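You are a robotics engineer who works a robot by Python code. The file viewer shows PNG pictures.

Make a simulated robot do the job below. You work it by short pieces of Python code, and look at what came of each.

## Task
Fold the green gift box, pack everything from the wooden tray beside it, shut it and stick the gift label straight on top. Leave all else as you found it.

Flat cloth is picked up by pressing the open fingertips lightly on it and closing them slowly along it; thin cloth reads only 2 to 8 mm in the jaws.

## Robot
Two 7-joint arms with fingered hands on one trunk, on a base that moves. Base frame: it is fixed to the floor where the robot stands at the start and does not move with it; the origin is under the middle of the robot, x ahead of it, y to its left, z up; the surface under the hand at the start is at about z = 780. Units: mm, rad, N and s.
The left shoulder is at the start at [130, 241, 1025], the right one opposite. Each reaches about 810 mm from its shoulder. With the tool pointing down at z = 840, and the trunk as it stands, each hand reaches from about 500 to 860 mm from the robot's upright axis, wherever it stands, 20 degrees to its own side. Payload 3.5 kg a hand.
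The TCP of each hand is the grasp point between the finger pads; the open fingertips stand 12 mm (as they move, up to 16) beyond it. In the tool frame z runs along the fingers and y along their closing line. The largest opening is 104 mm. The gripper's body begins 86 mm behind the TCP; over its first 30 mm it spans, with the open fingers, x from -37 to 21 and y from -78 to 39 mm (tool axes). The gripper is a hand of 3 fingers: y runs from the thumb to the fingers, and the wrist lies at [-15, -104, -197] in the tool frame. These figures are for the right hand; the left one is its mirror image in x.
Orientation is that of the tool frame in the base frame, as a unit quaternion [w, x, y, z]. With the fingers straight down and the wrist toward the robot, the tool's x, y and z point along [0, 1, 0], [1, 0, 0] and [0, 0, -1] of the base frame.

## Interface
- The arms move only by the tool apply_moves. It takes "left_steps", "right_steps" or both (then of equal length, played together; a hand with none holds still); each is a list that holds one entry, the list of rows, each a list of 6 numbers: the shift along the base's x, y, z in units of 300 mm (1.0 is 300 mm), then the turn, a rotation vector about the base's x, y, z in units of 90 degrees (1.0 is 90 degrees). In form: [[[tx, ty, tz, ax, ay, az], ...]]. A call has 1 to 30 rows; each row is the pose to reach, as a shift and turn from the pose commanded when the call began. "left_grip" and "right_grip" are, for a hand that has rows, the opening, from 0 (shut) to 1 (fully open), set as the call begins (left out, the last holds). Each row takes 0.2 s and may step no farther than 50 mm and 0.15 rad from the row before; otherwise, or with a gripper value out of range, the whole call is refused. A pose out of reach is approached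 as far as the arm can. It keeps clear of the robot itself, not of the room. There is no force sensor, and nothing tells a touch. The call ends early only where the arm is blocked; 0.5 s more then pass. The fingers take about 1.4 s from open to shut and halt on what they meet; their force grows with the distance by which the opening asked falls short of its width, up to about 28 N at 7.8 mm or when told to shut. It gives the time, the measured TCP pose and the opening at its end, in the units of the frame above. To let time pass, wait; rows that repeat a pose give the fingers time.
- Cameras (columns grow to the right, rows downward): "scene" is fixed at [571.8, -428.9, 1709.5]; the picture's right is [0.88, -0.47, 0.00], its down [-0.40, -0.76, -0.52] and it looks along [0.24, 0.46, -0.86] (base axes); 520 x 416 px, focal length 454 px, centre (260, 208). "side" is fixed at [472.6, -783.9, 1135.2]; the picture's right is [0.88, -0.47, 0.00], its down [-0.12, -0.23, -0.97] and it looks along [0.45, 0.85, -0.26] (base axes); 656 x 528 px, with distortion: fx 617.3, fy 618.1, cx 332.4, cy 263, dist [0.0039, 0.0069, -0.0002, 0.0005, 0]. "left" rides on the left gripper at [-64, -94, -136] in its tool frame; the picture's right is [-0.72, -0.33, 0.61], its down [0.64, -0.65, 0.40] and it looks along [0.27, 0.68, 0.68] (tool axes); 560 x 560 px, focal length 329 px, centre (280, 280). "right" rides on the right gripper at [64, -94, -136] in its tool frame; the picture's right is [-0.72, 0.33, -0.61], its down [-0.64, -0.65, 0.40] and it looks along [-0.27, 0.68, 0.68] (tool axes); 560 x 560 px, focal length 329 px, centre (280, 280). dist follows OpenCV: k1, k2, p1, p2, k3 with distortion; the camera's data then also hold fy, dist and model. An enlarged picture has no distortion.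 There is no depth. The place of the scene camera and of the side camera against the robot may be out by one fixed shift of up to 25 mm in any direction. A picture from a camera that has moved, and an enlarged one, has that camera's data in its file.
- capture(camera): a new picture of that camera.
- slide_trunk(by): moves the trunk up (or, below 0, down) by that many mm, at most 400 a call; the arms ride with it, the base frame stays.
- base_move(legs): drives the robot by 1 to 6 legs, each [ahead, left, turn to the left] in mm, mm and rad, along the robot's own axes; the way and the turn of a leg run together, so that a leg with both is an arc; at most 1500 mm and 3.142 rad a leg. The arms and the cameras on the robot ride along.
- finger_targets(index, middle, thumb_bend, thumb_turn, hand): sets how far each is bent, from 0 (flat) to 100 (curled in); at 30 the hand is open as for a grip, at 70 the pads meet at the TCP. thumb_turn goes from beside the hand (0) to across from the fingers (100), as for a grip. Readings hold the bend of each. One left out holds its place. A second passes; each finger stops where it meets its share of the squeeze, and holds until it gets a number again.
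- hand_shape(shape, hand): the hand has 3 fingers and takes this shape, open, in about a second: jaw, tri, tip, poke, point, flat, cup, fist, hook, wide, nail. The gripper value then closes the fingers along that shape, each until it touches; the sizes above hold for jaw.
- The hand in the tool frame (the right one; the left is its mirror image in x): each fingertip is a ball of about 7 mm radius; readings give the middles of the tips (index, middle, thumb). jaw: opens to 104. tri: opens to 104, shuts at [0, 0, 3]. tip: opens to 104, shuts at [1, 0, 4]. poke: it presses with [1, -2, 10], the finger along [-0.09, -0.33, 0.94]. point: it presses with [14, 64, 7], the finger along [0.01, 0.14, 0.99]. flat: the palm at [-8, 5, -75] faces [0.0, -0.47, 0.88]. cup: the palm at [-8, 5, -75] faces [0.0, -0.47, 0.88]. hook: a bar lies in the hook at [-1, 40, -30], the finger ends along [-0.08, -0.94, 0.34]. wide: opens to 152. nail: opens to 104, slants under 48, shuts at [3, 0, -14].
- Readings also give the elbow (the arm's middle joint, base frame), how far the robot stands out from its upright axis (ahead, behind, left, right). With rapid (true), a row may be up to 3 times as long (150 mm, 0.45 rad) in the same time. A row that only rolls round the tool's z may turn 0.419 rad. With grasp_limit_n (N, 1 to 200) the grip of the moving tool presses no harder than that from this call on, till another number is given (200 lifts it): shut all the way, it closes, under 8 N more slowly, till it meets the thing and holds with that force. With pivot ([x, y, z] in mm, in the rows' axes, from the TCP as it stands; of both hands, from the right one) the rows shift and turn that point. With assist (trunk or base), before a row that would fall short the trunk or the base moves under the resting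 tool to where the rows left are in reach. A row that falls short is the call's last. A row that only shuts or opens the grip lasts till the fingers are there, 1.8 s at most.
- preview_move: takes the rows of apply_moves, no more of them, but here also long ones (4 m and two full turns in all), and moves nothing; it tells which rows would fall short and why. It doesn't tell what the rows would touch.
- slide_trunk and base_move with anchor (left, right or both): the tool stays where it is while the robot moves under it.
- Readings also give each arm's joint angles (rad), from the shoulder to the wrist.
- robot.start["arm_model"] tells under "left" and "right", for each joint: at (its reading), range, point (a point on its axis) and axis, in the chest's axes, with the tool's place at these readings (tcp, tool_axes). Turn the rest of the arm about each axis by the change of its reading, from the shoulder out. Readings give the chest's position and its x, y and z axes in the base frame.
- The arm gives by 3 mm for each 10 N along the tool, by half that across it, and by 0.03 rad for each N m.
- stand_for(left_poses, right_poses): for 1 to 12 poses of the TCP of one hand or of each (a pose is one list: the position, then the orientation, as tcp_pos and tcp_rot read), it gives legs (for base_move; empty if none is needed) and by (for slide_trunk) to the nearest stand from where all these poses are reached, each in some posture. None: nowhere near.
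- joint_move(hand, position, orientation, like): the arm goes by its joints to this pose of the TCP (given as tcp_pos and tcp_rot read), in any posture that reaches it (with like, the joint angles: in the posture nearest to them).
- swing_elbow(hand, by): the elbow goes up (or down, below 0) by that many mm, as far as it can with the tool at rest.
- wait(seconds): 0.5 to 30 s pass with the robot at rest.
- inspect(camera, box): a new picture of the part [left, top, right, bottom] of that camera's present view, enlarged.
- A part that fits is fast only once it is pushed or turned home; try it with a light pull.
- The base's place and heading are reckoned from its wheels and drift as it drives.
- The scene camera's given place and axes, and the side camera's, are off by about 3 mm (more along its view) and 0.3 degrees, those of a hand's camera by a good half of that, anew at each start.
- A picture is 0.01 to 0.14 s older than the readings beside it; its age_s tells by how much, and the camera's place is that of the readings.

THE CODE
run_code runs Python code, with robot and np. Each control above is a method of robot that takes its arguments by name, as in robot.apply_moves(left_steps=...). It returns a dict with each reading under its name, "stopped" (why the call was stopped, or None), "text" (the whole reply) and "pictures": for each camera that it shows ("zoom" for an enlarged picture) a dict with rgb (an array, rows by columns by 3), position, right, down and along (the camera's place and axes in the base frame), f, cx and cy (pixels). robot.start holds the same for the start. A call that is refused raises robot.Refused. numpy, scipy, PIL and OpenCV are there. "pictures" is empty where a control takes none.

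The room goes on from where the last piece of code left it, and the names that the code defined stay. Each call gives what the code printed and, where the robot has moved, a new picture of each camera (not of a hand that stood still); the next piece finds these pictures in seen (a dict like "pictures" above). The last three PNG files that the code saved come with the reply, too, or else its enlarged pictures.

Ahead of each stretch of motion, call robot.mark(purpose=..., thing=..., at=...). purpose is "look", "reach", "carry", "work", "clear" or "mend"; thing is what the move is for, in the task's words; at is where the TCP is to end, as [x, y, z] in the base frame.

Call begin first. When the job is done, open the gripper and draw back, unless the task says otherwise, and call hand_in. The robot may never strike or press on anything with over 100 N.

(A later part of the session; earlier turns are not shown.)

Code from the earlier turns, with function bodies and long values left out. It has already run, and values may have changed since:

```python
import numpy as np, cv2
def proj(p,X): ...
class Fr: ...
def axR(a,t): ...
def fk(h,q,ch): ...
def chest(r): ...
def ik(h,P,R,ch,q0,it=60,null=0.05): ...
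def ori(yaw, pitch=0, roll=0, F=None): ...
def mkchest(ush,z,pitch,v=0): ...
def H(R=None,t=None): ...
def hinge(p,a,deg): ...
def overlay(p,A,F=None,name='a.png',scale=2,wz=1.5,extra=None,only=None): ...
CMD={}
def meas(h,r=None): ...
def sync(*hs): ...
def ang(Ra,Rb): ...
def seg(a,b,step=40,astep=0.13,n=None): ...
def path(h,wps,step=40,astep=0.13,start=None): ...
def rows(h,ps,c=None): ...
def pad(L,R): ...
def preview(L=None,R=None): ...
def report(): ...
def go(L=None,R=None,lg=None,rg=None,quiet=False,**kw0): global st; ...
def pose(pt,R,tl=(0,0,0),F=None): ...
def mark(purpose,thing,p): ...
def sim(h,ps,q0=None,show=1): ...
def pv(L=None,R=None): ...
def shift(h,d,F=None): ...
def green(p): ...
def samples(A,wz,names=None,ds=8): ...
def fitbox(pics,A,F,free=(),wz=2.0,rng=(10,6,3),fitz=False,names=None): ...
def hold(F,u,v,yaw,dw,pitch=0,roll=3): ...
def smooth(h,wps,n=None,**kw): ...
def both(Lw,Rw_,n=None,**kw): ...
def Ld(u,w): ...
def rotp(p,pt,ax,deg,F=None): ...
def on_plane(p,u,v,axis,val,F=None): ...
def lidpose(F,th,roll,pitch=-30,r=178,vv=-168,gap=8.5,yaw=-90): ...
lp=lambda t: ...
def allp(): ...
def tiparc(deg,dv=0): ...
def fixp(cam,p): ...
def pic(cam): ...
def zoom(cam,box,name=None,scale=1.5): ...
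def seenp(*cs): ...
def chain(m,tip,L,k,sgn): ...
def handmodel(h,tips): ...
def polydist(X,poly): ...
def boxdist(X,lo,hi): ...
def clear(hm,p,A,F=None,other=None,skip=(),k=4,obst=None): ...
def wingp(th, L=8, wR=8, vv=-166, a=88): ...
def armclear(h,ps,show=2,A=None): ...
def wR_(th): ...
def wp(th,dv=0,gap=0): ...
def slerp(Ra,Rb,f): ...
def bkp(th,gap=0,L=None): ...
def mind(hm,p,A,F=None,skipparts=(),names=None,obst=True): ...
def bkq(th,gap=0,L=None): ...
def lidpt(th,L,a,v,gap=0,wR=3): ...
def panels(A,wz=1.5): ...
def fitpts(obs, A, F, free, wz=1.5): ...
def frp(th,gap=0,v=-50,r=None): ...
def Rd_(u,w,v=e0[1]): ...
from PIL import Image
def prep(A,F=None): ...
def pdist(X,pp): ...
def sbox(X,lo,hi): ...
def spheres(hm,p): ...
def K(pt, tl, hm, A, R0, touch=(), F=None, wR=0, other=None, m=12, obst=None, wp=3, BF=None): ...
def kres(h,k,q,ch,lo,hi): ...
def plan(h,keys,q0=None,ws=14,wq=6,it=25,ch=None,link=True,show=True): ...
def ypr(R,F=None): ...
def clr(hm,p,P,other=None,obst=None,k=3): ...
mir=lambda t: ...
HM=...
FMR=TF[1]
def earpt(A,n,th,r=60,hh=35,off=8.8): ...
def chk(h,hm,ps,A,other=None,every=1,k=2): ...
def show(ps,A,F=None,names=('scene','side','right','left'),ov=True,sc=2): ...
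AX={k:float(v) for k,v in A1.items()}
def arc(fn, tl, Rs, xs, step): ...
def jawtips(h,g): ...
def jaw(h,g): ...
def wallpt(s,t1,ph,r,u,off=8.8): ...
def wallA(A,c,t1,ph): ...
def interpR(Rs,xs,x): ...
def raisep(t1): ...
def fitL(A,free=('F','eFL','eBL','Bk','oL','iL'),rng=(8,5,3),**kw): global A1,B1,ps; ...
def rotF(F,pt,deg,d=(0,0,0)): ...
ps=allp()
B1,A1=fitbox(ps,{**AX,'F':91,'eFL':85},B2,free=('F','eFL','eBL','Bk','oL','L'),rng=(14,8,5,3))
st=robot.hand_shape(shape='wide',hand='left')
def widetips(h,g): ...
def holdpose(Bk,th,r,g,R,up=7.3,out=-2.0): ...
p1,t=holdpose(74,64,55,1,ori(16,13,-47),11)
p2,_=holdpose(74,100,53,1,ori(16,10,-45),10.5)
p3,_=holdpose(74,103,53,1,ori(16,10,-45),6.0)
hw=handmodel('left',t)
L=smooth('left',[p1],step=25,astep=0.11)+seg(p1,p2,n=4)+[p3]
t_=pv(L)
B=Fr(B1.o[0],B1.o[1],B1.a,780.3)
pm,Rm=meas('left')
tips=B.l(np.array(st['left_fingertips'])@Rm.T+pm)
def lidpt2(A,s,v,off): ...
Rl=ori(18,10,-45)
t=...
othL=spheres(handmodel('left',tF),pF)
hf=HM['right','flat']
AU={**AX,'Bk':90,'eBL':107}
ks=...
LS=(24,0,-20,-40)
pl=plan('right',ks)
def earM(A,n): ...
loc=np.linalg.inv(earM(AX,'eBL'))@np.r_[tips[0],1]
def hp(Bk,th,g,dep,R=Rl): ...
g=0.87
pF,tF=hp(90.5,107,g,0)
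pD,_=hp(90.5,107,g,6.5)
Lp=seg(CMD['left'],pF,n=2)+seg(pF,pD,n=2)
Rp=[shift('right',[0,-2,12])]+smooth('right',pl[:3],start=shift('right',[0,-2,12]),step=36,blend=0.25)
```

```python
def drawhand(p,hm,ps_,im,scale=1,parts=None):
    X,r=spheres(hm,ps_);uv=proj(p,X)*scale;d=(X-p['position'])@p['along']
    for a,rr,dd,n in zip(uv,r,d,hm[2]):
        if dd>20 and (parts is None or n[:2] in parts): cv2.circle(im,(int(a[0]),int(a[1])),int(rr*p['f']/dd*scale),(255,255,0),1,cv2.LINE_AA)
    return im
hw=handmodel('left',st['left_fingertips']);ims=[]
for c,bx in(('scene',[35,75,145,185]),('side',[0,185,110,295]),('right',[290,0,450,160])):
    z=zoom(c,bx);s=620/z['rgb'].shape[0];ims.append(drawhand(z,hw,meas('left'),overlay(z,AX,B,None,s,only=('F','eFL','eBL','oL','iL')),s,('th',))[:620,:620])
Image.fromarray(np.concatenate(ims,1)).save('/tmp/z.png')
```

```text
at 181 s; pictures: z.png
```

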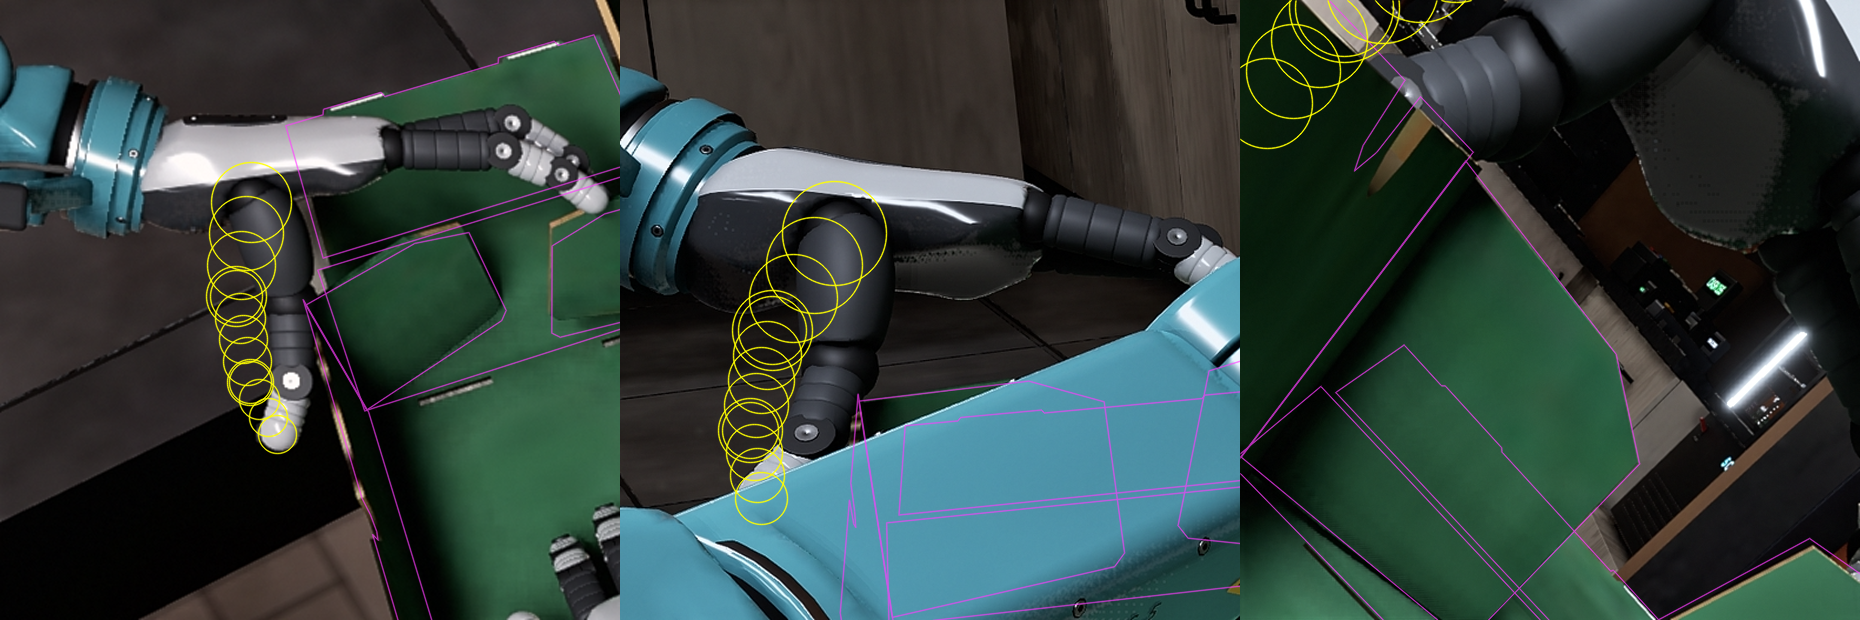

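```python
for g in(.74,.77,.8):
    pF,tF=hp(90.5,107,g,0);print(g,np.round(B.l(pF[0])-B.l(CMD['left'][0]),1),'shaft',round(38*(1-g),1))
g=0.77;pF,tF=hp(90.5,107,g,0);pD,_=hp(90.5,107,g,6.5)
Lp=[CMD['left']]+seg(CMD['left'],pF,n=1)+seg(pF,pD,n=2)
Lp=seg(CMD['left'],pF,n=2)+seg(pF,pD,n=2)
Rp=[shift('right',[0,-3,12]),shift('right',[2,-28,32])];Rp+=smooth('right',[pose([4,-48,75],pl[0][1],FMR),pose([-2,-58,125],pl[1][1],FMR),pl[2]],start=Rp[-1],step=36,blend=0.25)
chk('right',hf,Rp,AU,k=2);t_=pv(Lp,Rp);print(t_)
if t_=='ok':
    mark('work','green gift box',pD);go(Lp,Rp,lg=g);fitL({**AX,'F':89,'Bk':90,'eBL':107,'L':27,'oL':8},free=('F','eFL','eBL','Bk','oL','L'),rng=(10,6,3))
    print(st['left_fingertips'])
```

```text
0.74 [-9.1  2.7  1.4] shaft 9.9
0.77 [-10.8   1.3   0.1] shaft 8.7
0.8 [-12.4  -0.2  -1.3] shaft 7.6
  r 0 [ -5. -89. -21.] wR/wrist:-16 base/mid3:6
  r 1 [  -3. -114.   -1.] wR/flange:1 F/th2:23
  r 2 [  -2. -124.    9.] wR/flange:9 F/th2:21
  r 3 [   0. -139.   25.] F/th2:17 eFR/th2:18
  r 4 [  -2. -152.   49.] F/th2:14 eFR/th2:15
  r 5 [  -9. -156.   81.] F/th2:32 eFR/th2:34
  r 6 [  -9. -147.  112.] L/mid2:30 wR/palm:35
  r 7 [  -9. -142.  126.] L/mid3:21 T/mid1:26
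ok
["left joints allow a turn about the tool's z of: [0.349, -0.175]", "right joints allow a turn about the tool's z of: [1.571, -4.538]"]
l tcp [-36.8  90.3  58.9] meas-cmd [-0.2  0.8  0.7] rot [0.1 0.2 0.1] open 123.8 q [1.31, 1.06, -1.85, 2.07, 2.81, 0.53, -0.61]
   tips [[20.6, 103.2, 72.8], [22.3, 117.9, 61.5], [-106.9, 70.6, 51.9]] [31.0, 27.0, 0.0, 100.0]
r tcp [  -8.8 -143.4  127.7] meas-cmd [-0.2 -1.5  1.4] rot [-0.2 -0.2  0.1] open 96.1 q [0.66, 0.7, -0.64, 2.24, 0.85, -1.08, -0.32]
   tips [[-18.9, -52.3, 168.2], [5.7, -47.5, 175.2], [-57.7, -89.4, 168.5]] [0.0, 0.0, 70.0, 0.0]
n [280, 82, 451, 482] med 0.69 in T [-149.9   40.3   -0. ] -12.73 {'F': np.float64(83.1), 'eFL': np.float64(53.0), 'eBL': np.float64(105.4), 'Bk': np.float64(90.4), 'oL': np.float64(19.6), 'L': np.float64(25.5)}
[[-6.4, 60.1, 1.3], [11.7, 64.2, 0.5], [-1.8, -72.8, -6.1]]
at 183 s; pictures: scene, right, left, side, fixed.png, hands.png
```

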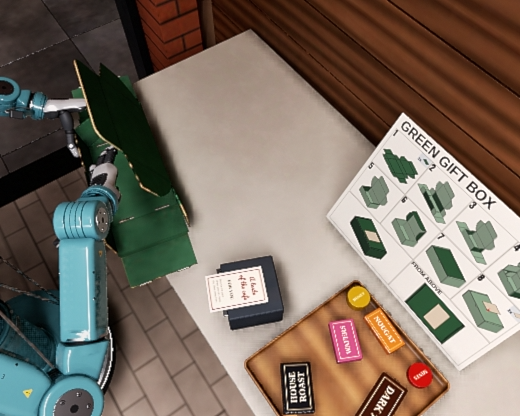

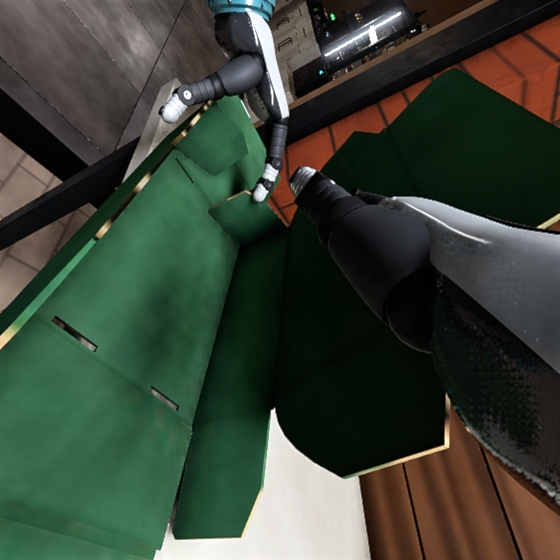

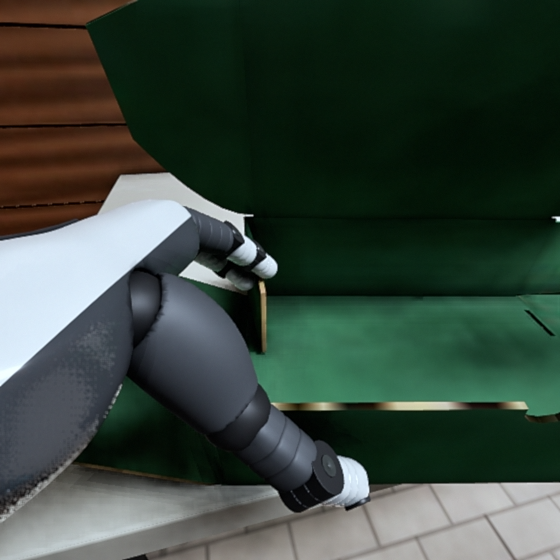

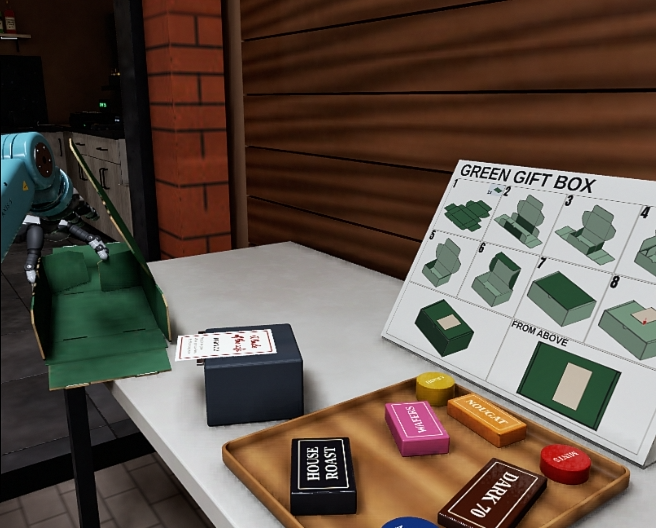

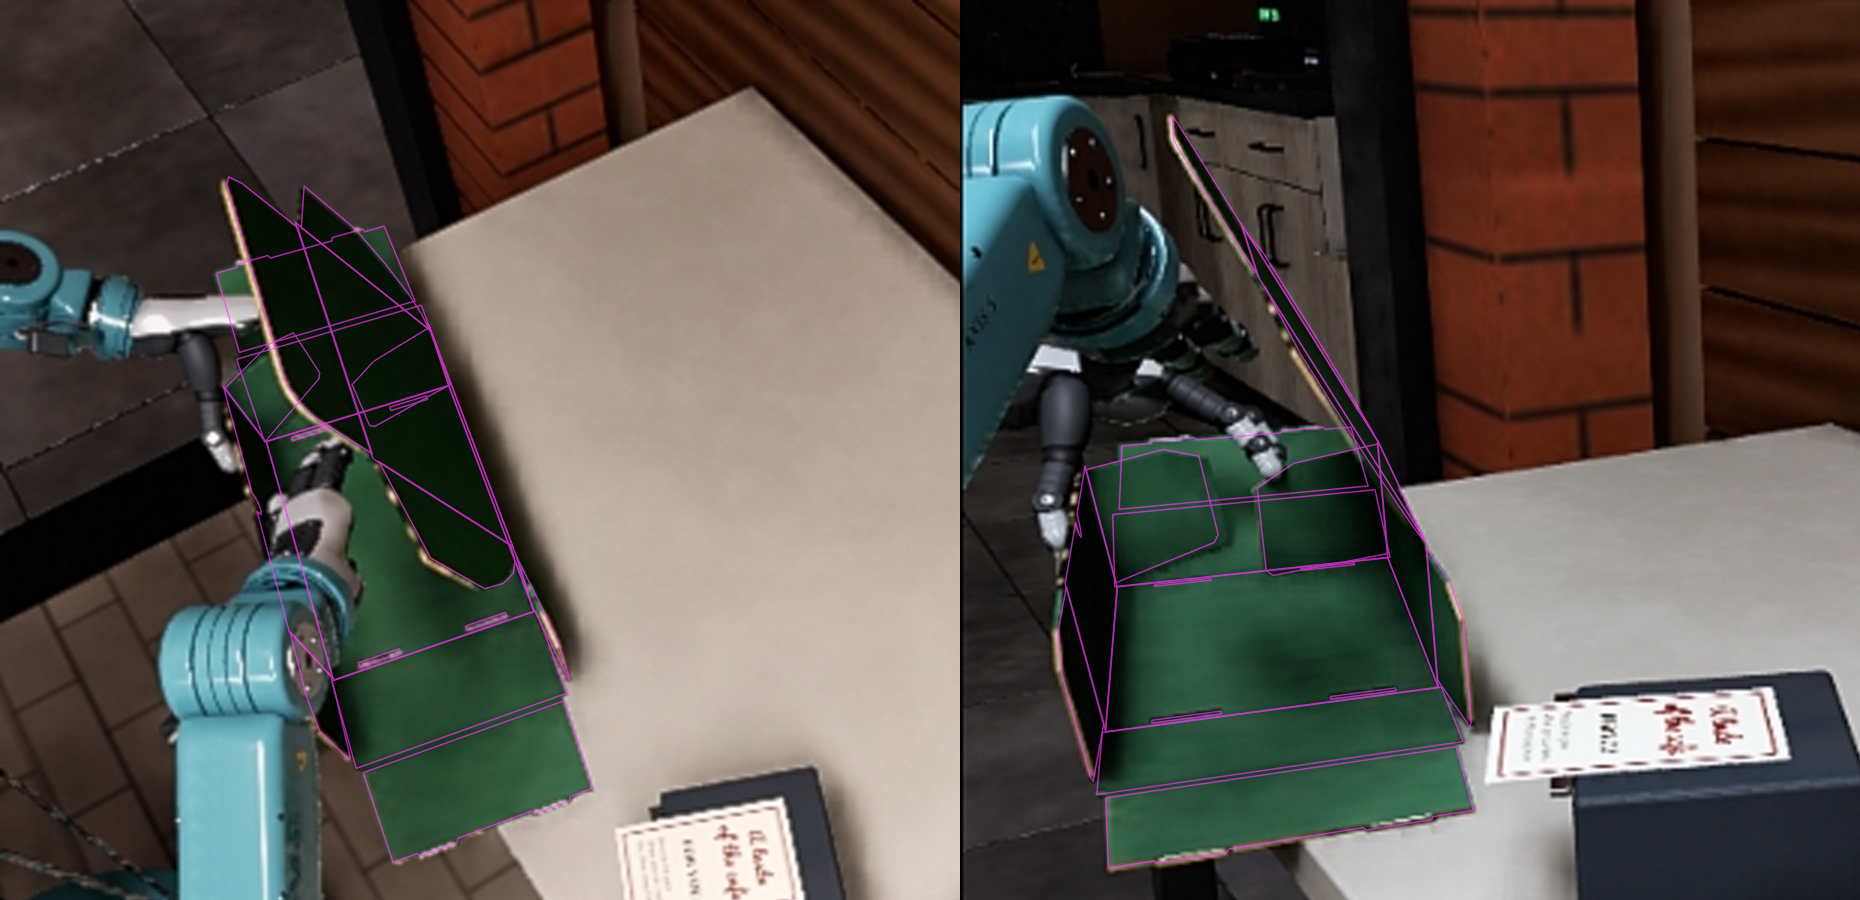

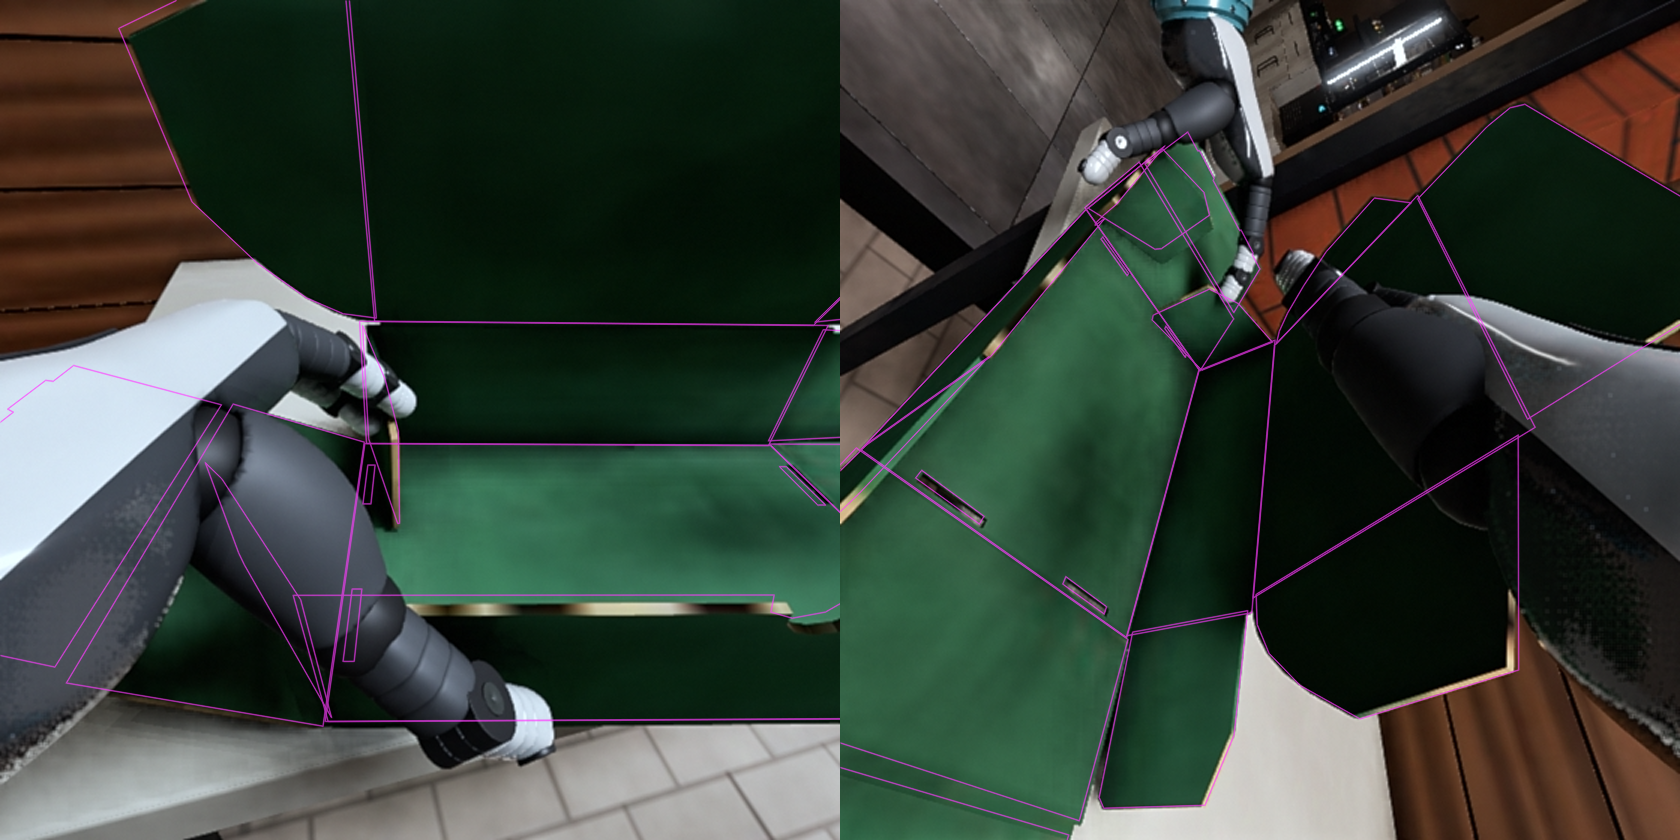

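```python
B=Fr(B1.o[0],B1.o[1],B1.a,780.3);AX.update(F=83,eFL=62,eBL=105.4,Bk=90.4,oL=19,L=25.5)
def tipsB(h):
    pm,Rm=meas(h);return B.l(np.array(st[h+'_fingertips'])@Rm.T+pm)
def zooms(lst,A=None,only=None,H_=600,gam=0.7,name='/tmp/z.png'):
    ims=[];zs=[]
    for c,bx in lst:
        z=zoom(c,bx);s=H_/z['rgb'].shape[0];zs.append(z)
        im=overlay(z,A,B,None,s,only=only) if A else cv2.resize(z['rgb'],None,fx=s,fy=s,interpolation=cv2.INTER_CUBIC)
        ims.append(np.clip(255*(im[:H_]/255.)**gam,0,255).astype(np.uint8))
    h=min(i.shape[0] for i in ims);Image.fromarray(np.concatenate([i[:h] for i in ims],1)).save(name);return zs
tb=tipsB('left');print(np.round(tb,1))
for t in tb[:2]: print('h,r,off',np.round((np.linalg.inv(earM(AX,'eBL'))@np.r_[t,1])[:3]-[81.5,124.5,1.5],1))
zs=zooms([('left',[200,210,300,310]),('right',[200,140,300,240]),('side',[15,200,135,320])])
```

```text
[[  15.4  104.8   72.8]
 [  16.8  119.5   61.5]
 [-111.5   70.1   51.9]]
h,r,off [71.7 68.5  1.6]
h,r,off [ 60.4  63.3 -12.2]
at 183 s; pictures: z.png
```

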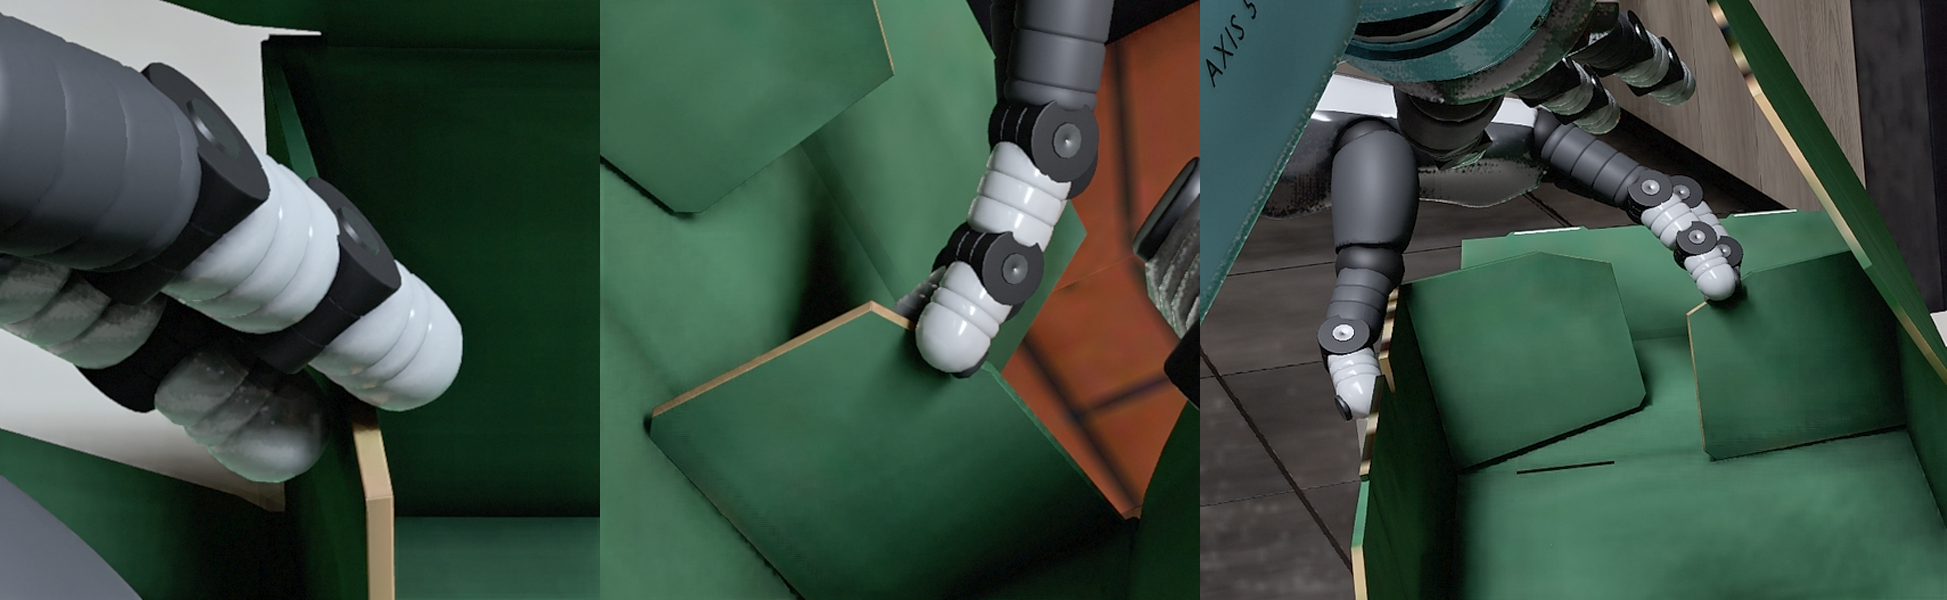

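```python
def hp2(h_,r,off,g,dep,R,th=107,Bk=90):
    t=widetips('left',g);l=np.array([81.5+h_,124.5+r,1.5+off,1]);return pose((earM({'Bk':Bk,'eBL':th},'eBL')@l)[:3]+np.array([0,0,-1.])*dep,R,t[0]),t
pm,Rm=meas('left');c0=np.array([-84.,126,81]);c0=np.array([-81.5-80*np.cos(np.radians(83))-1.5,126,81]);ct=Rm.T@(B.w(c0)-pm);print('corner in tool',np.round(ct,1))
# thumb shaft (wide, bend 0) from the enlarged pictures
def shaft(p): return B.l(p[0]+np.array([[-2,-37,-62.],[-1,-56,-33.]])@p[1].T)
def gap(p,F):
    a,b=shaft(p);X=a+(b-a)*np.linspace(-.3,1,14)[:,None];P_=[q for q in prep({**AX,'F':F}) if q[0] in('F','eFL')]
    return round(min(pdist(B.w(X),q).min() for q in P_),1)
print('now',np.round(shaft((pm,Rm))),gap((pm,Rm),83))
for r in(56,53,50):
  for R in(ori(18,10,-45),ori(22,7,-45),ori(24,4,-45)):
    p,t=hp2(81.3,r,1.5,1,3,R);print(r,ypr(R),np.round(B.l(p[0])-B.l(pm),1),np.round(shaft(p)).tolist(),[gap(p,F) for F in(83,88)],'thumb tip',np.round(B.l(p[0]+p[1]@t[2])))
```

```text
corner in tool [ 15.5 -32.4 -55. ]
now [[ -97.  116.   97.]
 [-105.   93.   73.]] 9.6
56 [18, 10, -45] [ -2.9 -13.8  -7.8] [[-100.0, 104.0, 89.0], [-108.0, 80.0, 65.0]] [np.float64(9.7), np.float64(16.0)] thumb tip [-128.   61.   47.]
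56 [22, 7, -45] [ -2.  -19.4  -3.7] [[-99.0, 95.0, 96.0], [-107.0, 71.0, 72.0]] [np.float64(10.5), np.float64(16.9)] thumb tip [-126.   49.   56.]
56 [24, 4, -45] [ -1.8 -22.3   0.5] [[-97.0, 91.0, 102.0], [-105.0, 66.0, 80.0]] [np.float64(11.6), np.float64(18.0)] thumb tip [-125.   44.   64.]
53 [18, 10, -45] [ -0.1 -12.9  -7.8] [[-97.0, 105.0, 89.0], [-105.0, 81.0, 65.0]] [np.float64(7.0), np.float64(13.3)] thumb tip [-125.   62.   47.]
53 [22, 7, -45] [  0.9 -18.5  -3.7] [[-96.0, 96.0, 96.0], [-104.0, 71.0, 72.0]] [np.float64(7.8), np.float64(14.2)] thumb tip [-123.   50.   56.]
53 [24, 4, -45] [  1.1 -21.5   0.5] [[-95.0, 92.0, 102.0], [-102.0, 67.0, 80.0]] [np.float64(8.9), np.float64(15.2)] thumb tip [-122.   44.   64.]
50 [18, 10, -45] [  2.8 -12.1  -7.8] [[-94.0, 105.0, 89.0], [-102.0, 82.0, 65.0]] [np.float64(4.2), np.float64(10.6)] thumb tip [-123.   62.   47.]
50 [22, 7, -45] [  3.7 -17.6  -3.7] [[-93.0, 97.0, 96.0], [-101.0, 72.0, 72.0]] [np.float64(5.1), np.float64(11.5)] thumb tip [-120.   51.   56.]
50 [24, 4, -45] [  3.9 -20.6   0.5] [[-92.0, 93.0, 102.0], [-100.0, 68.0, 80.0]] [np.float64(6.2), np.float64(12.5)] thumb tip [-119.   45.   64.]
at 183 s; pictures: none, as the robot has not moved
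```

```python
Rl=ori(21,8,-45);p0,t=hp2(81.3,53,1.5,1,-1,Rl)
L=seg(CMD['left'],p0,n=3)+[hp2(81.3,53,1.5,1,d,Rl)[0] for d in(3,6.5)]
go(L,lg=1);fitL({**AX},free=('F','eFL','eBL','Bk','oL','L'),rng=(6,3))
B=Fr(B1.o[0],B1.o[1],B1.a,780.3);tb=tipsB('left');print(np.round(tb,1),st['left_fingertips'])
for t in tb[:2]: print('h,r,off',np.round((np.linalg.inv(earM(A1,'eBL'))@np.r_[t,1])[:3]-[81.5,124.5,1.5],1))
import os
os.remove('/tmp/fixed.png');os.remove('/tmp/hands.png')
zs=zooms([('left',[180,190,290,300]),('right',[200,140,300,240]),('side',[15,200,135,320])])
```

```text
["left joints allow a turn about the tool's z of: [0.349, 0.0]"]
l tcp [-40.4  74.9  49.6] meas-cmd [ 0.7  1.1 -0.7] rot [ 0.1 -0.3  0.1] open 152.0 q [1.3, 1.0, -1.85, 2.08, 2.84, 0.62, -0.61]
   tips [[31.2, 107.8, 75.0], [30.2, 121.6, 63.7], [-123.5, 55.3, 47.1]] [15.0, 15.0, 0.0, 100.0]
r tcp [  -8.7 -140.3  127.7] meas-cmd [0.9 0.5 1.4] rot [-0.  -0.   0.1] open 96.1 q [0.66, 0.7, -0.64, 2.23, 0.85, -1.08, -0.32]
   tips [[-20.2, -49.5, 168.4], [4.3, -44.3, 175.4], [-58.3, -87.3, 168.8]] [0.0, 0.0, 70.0, 0.0]
n [228, 91, 466, 338] med 0.91 in T [-141.8   37.1   -0. ] -14.87 {'F': np.float64(78.4), 'eFL': np.float64(55.7), 'eBL': np.float64(98.8), 'Bk': np.float64(86.6), 'oL': np.float64(19.7), 'L': np.float64(38.3)}
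[[  18.5  109.9   75. ]
 [  16.9  123.7   63.7]
 [-134.2   51.6   47.1]] [[-6.3, 81.5, -13.1], [11.4, 83.8, -14.2], [1.3, -84.1, -15.1]]
h,r,off [69.6 68.7  4.2]
h,r,off [58.3 67.5 -9.6]
at 185 s; pictures: scene, left, side, z.png
```

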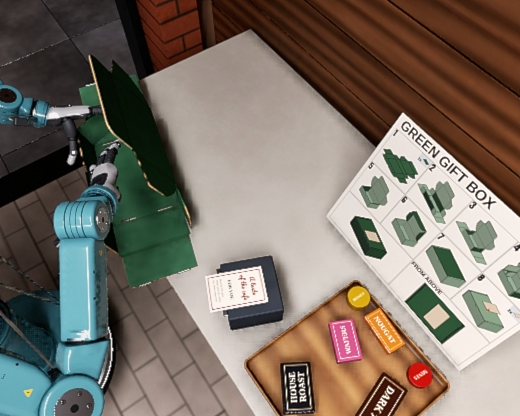

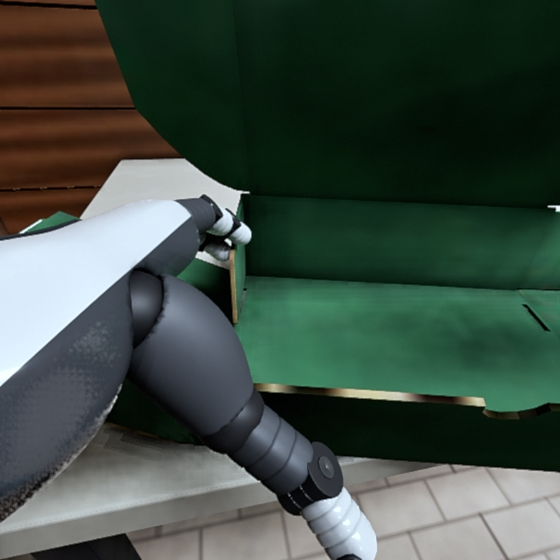

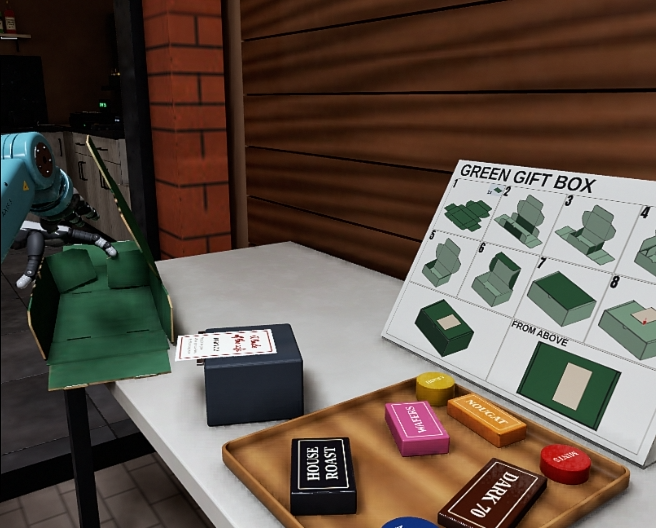

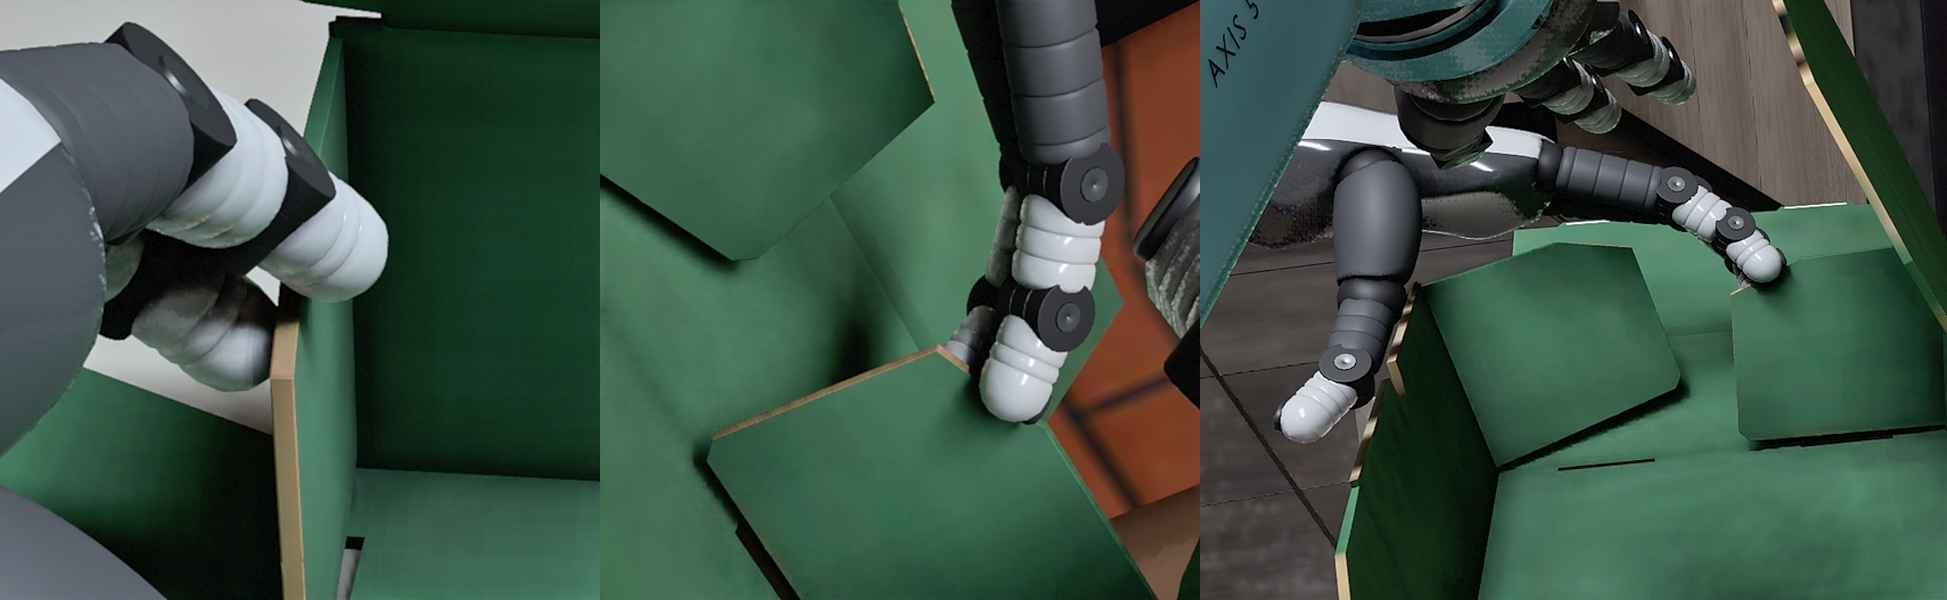

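```python
AX.update(F=78.4,eFL=62,eBL=99,Bk=86.6,oL=19.7,L=26)
L=[shift('left',d) for d in([-2.5,-2,-2.5],[-5,-4,-5.5],[-5,-4,-9],[-5,-4,-12])]
go(L)
def fit(A=None,free=('F','eFL','eBL','Bk','oL','L'),rng=(6,3),upd=True,F=None):
    global ps,B1,A1,B
    ps=allp();B1,A1=fitbox(ps,A or AX,F or B,free=free,rng=rng)
    if upd: B=Fr(B1.o[0],B1.o[1],B1.a,780.3)
def earloc():
    tb=tipsB('left')
    for t in tb[:2]: print('h,r,off',np.round((np.linalg.inv(earM(A1,'eBL'))@np.r_[t,1])[:3]-[81.5,124.5,1.5],1))
fit({**AX,'Bk':90,'F':76},free=('F','eBL','Bk','L'));earloc()
zs=zooms([('left',[180,190,290,300]),('right',[200,140,300,240]),('side',[15,200,135,320])])
```

```text
["left joints allow a turn about the tool's z of: [0.349, -0.175]"]
l tcp [-55.7  69.7  40.4] meas-cmd [1.8 0.4 2.1] rot [ 0.6 -1.3  0.4] open 152.0 q [1.24, 0.98, -1.84, 2.07, 2.77, 0.65, -0.58]
   tips [[14.6, 105.6, 70.3], [12.8, 119.9, 55.6], [-137.3, 47.3, 38.0]] [13.0, 15.0, 0.0, 100.0]
r tcp [ -12.6 -139.6  127.7] meas-cmd [0.4 0.4 1.4] rot [-0.  -0.   0.1] open 96.1 q [0.66, 0.7, -0.64, 2.23, 0.85, -1.08, -0.32]
   tips [[-27.6, -49.3, 168.4], [-3.3, -43.2, 175.4], [-64.2, -88.5, 168.8]] [0.0, 0.0, 70.0, 0.0]
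n [254, 123, 446, 482] med 0.98 in T [-143.3   34.6   -0. ] -14.93 {'F': np.float64(76.4), 'eBL': np.float64(99.8), 'Bk': np.float64(88.9), 'L': np.float64(27.1)}
h,r,off [67.6 69.2  4.4]
h,r,off [52.8 68.3 -9.9]
at 186 s; pictures: scene, left, side, z.png
```

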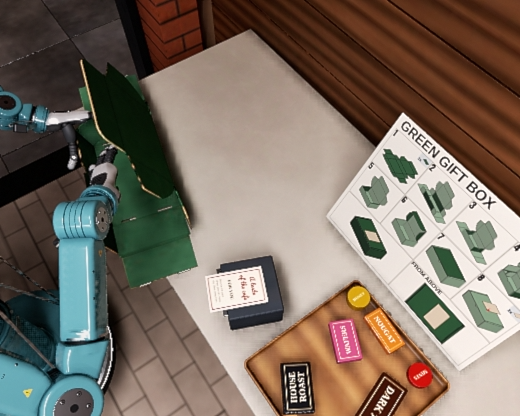

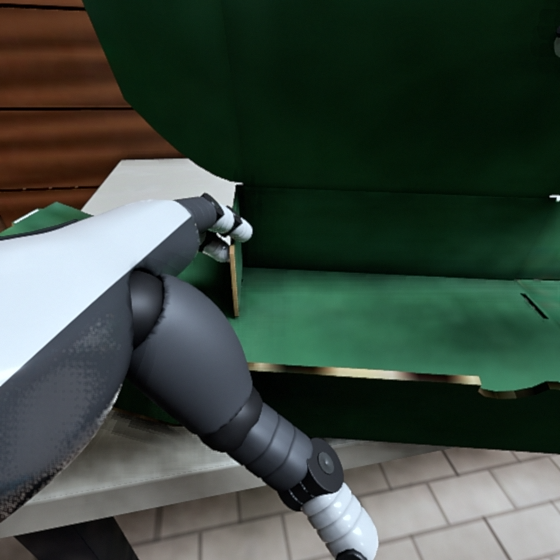

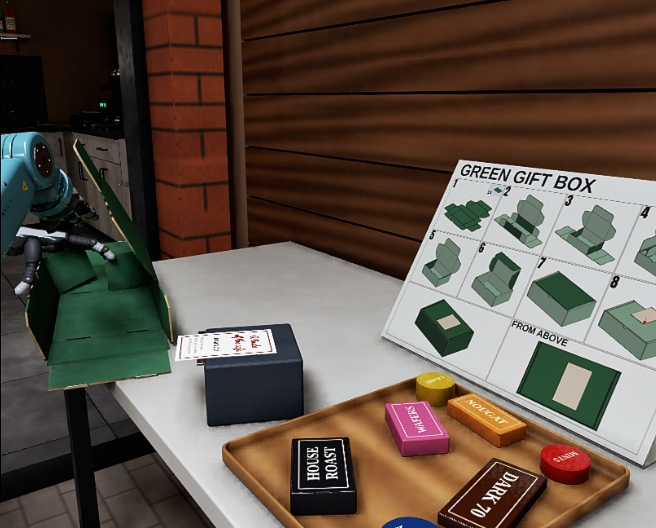

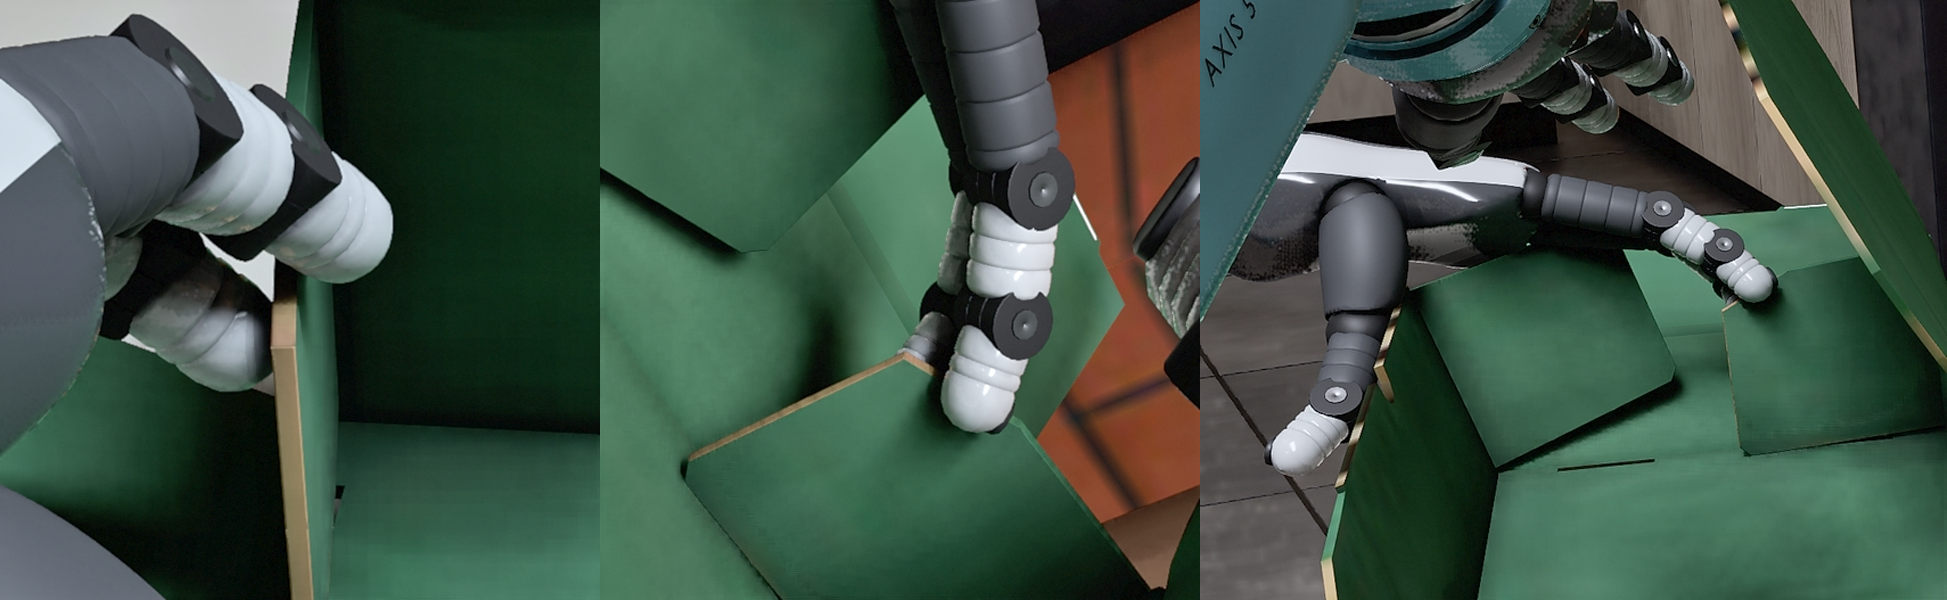

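```python
AX.update({k:float(A1[k]) for k in('F','eBL','Bk','L')})
st=robot.finger_targets(thumb_bend=36,hand='left');print(st['text'].split('\n')[0],st['stopped']);report()
fit({**AX,'F':85,'oL':12},free=('F','eBL','Bk','L'));earloc();show(ps,A1,B1)
```

```text
time: 187.6 None
l tcp [-54.7  72.2  40.4] meas-cmd [2.1 0.2 2.1] rot [ 0.6 -1.3  0.4] open 111.7 q [1.24, 0.98, -1.84, 2.07, 2.76, 0.65, -0.58]
   tips [[16.3, 107.9, 69.3], [13.8, 122.5, 55.8], [-93.9, 72.3, 18.8]] [14.0, 15.0, 39.0, 100.0]
r tcp [ -11.4 -136.8  127.7] meas-cmd [0.6 0.4 1.4] rot [-0.  -0.   0.1] open 96.1 q [0.66, 0.7, -0.64, 2.23, 0.85, -1.08, -0.32]
   tips [[-26.4, -46.5, 168.4], [-2.1, -40.3, 175.4], [-63.1, -85.7, 168.8]] [0.0, 0.0, 70.0, 0.0]
n [265, 108, 444, 493] med 0.79 in T [-142.   33.    0.] -15.05 {'F': np.float64(77.1), 'eBL': np.float64(99.6), 'Bk': np.float64(90.1), 'L': np.float64(25.9)}
h,r,off [67.9 68.6  4. ]
h,r,off [ 54.4  68.7 -10.8]
at 188 s; pictures: scene, left, side, fixed.png, hands.png
```

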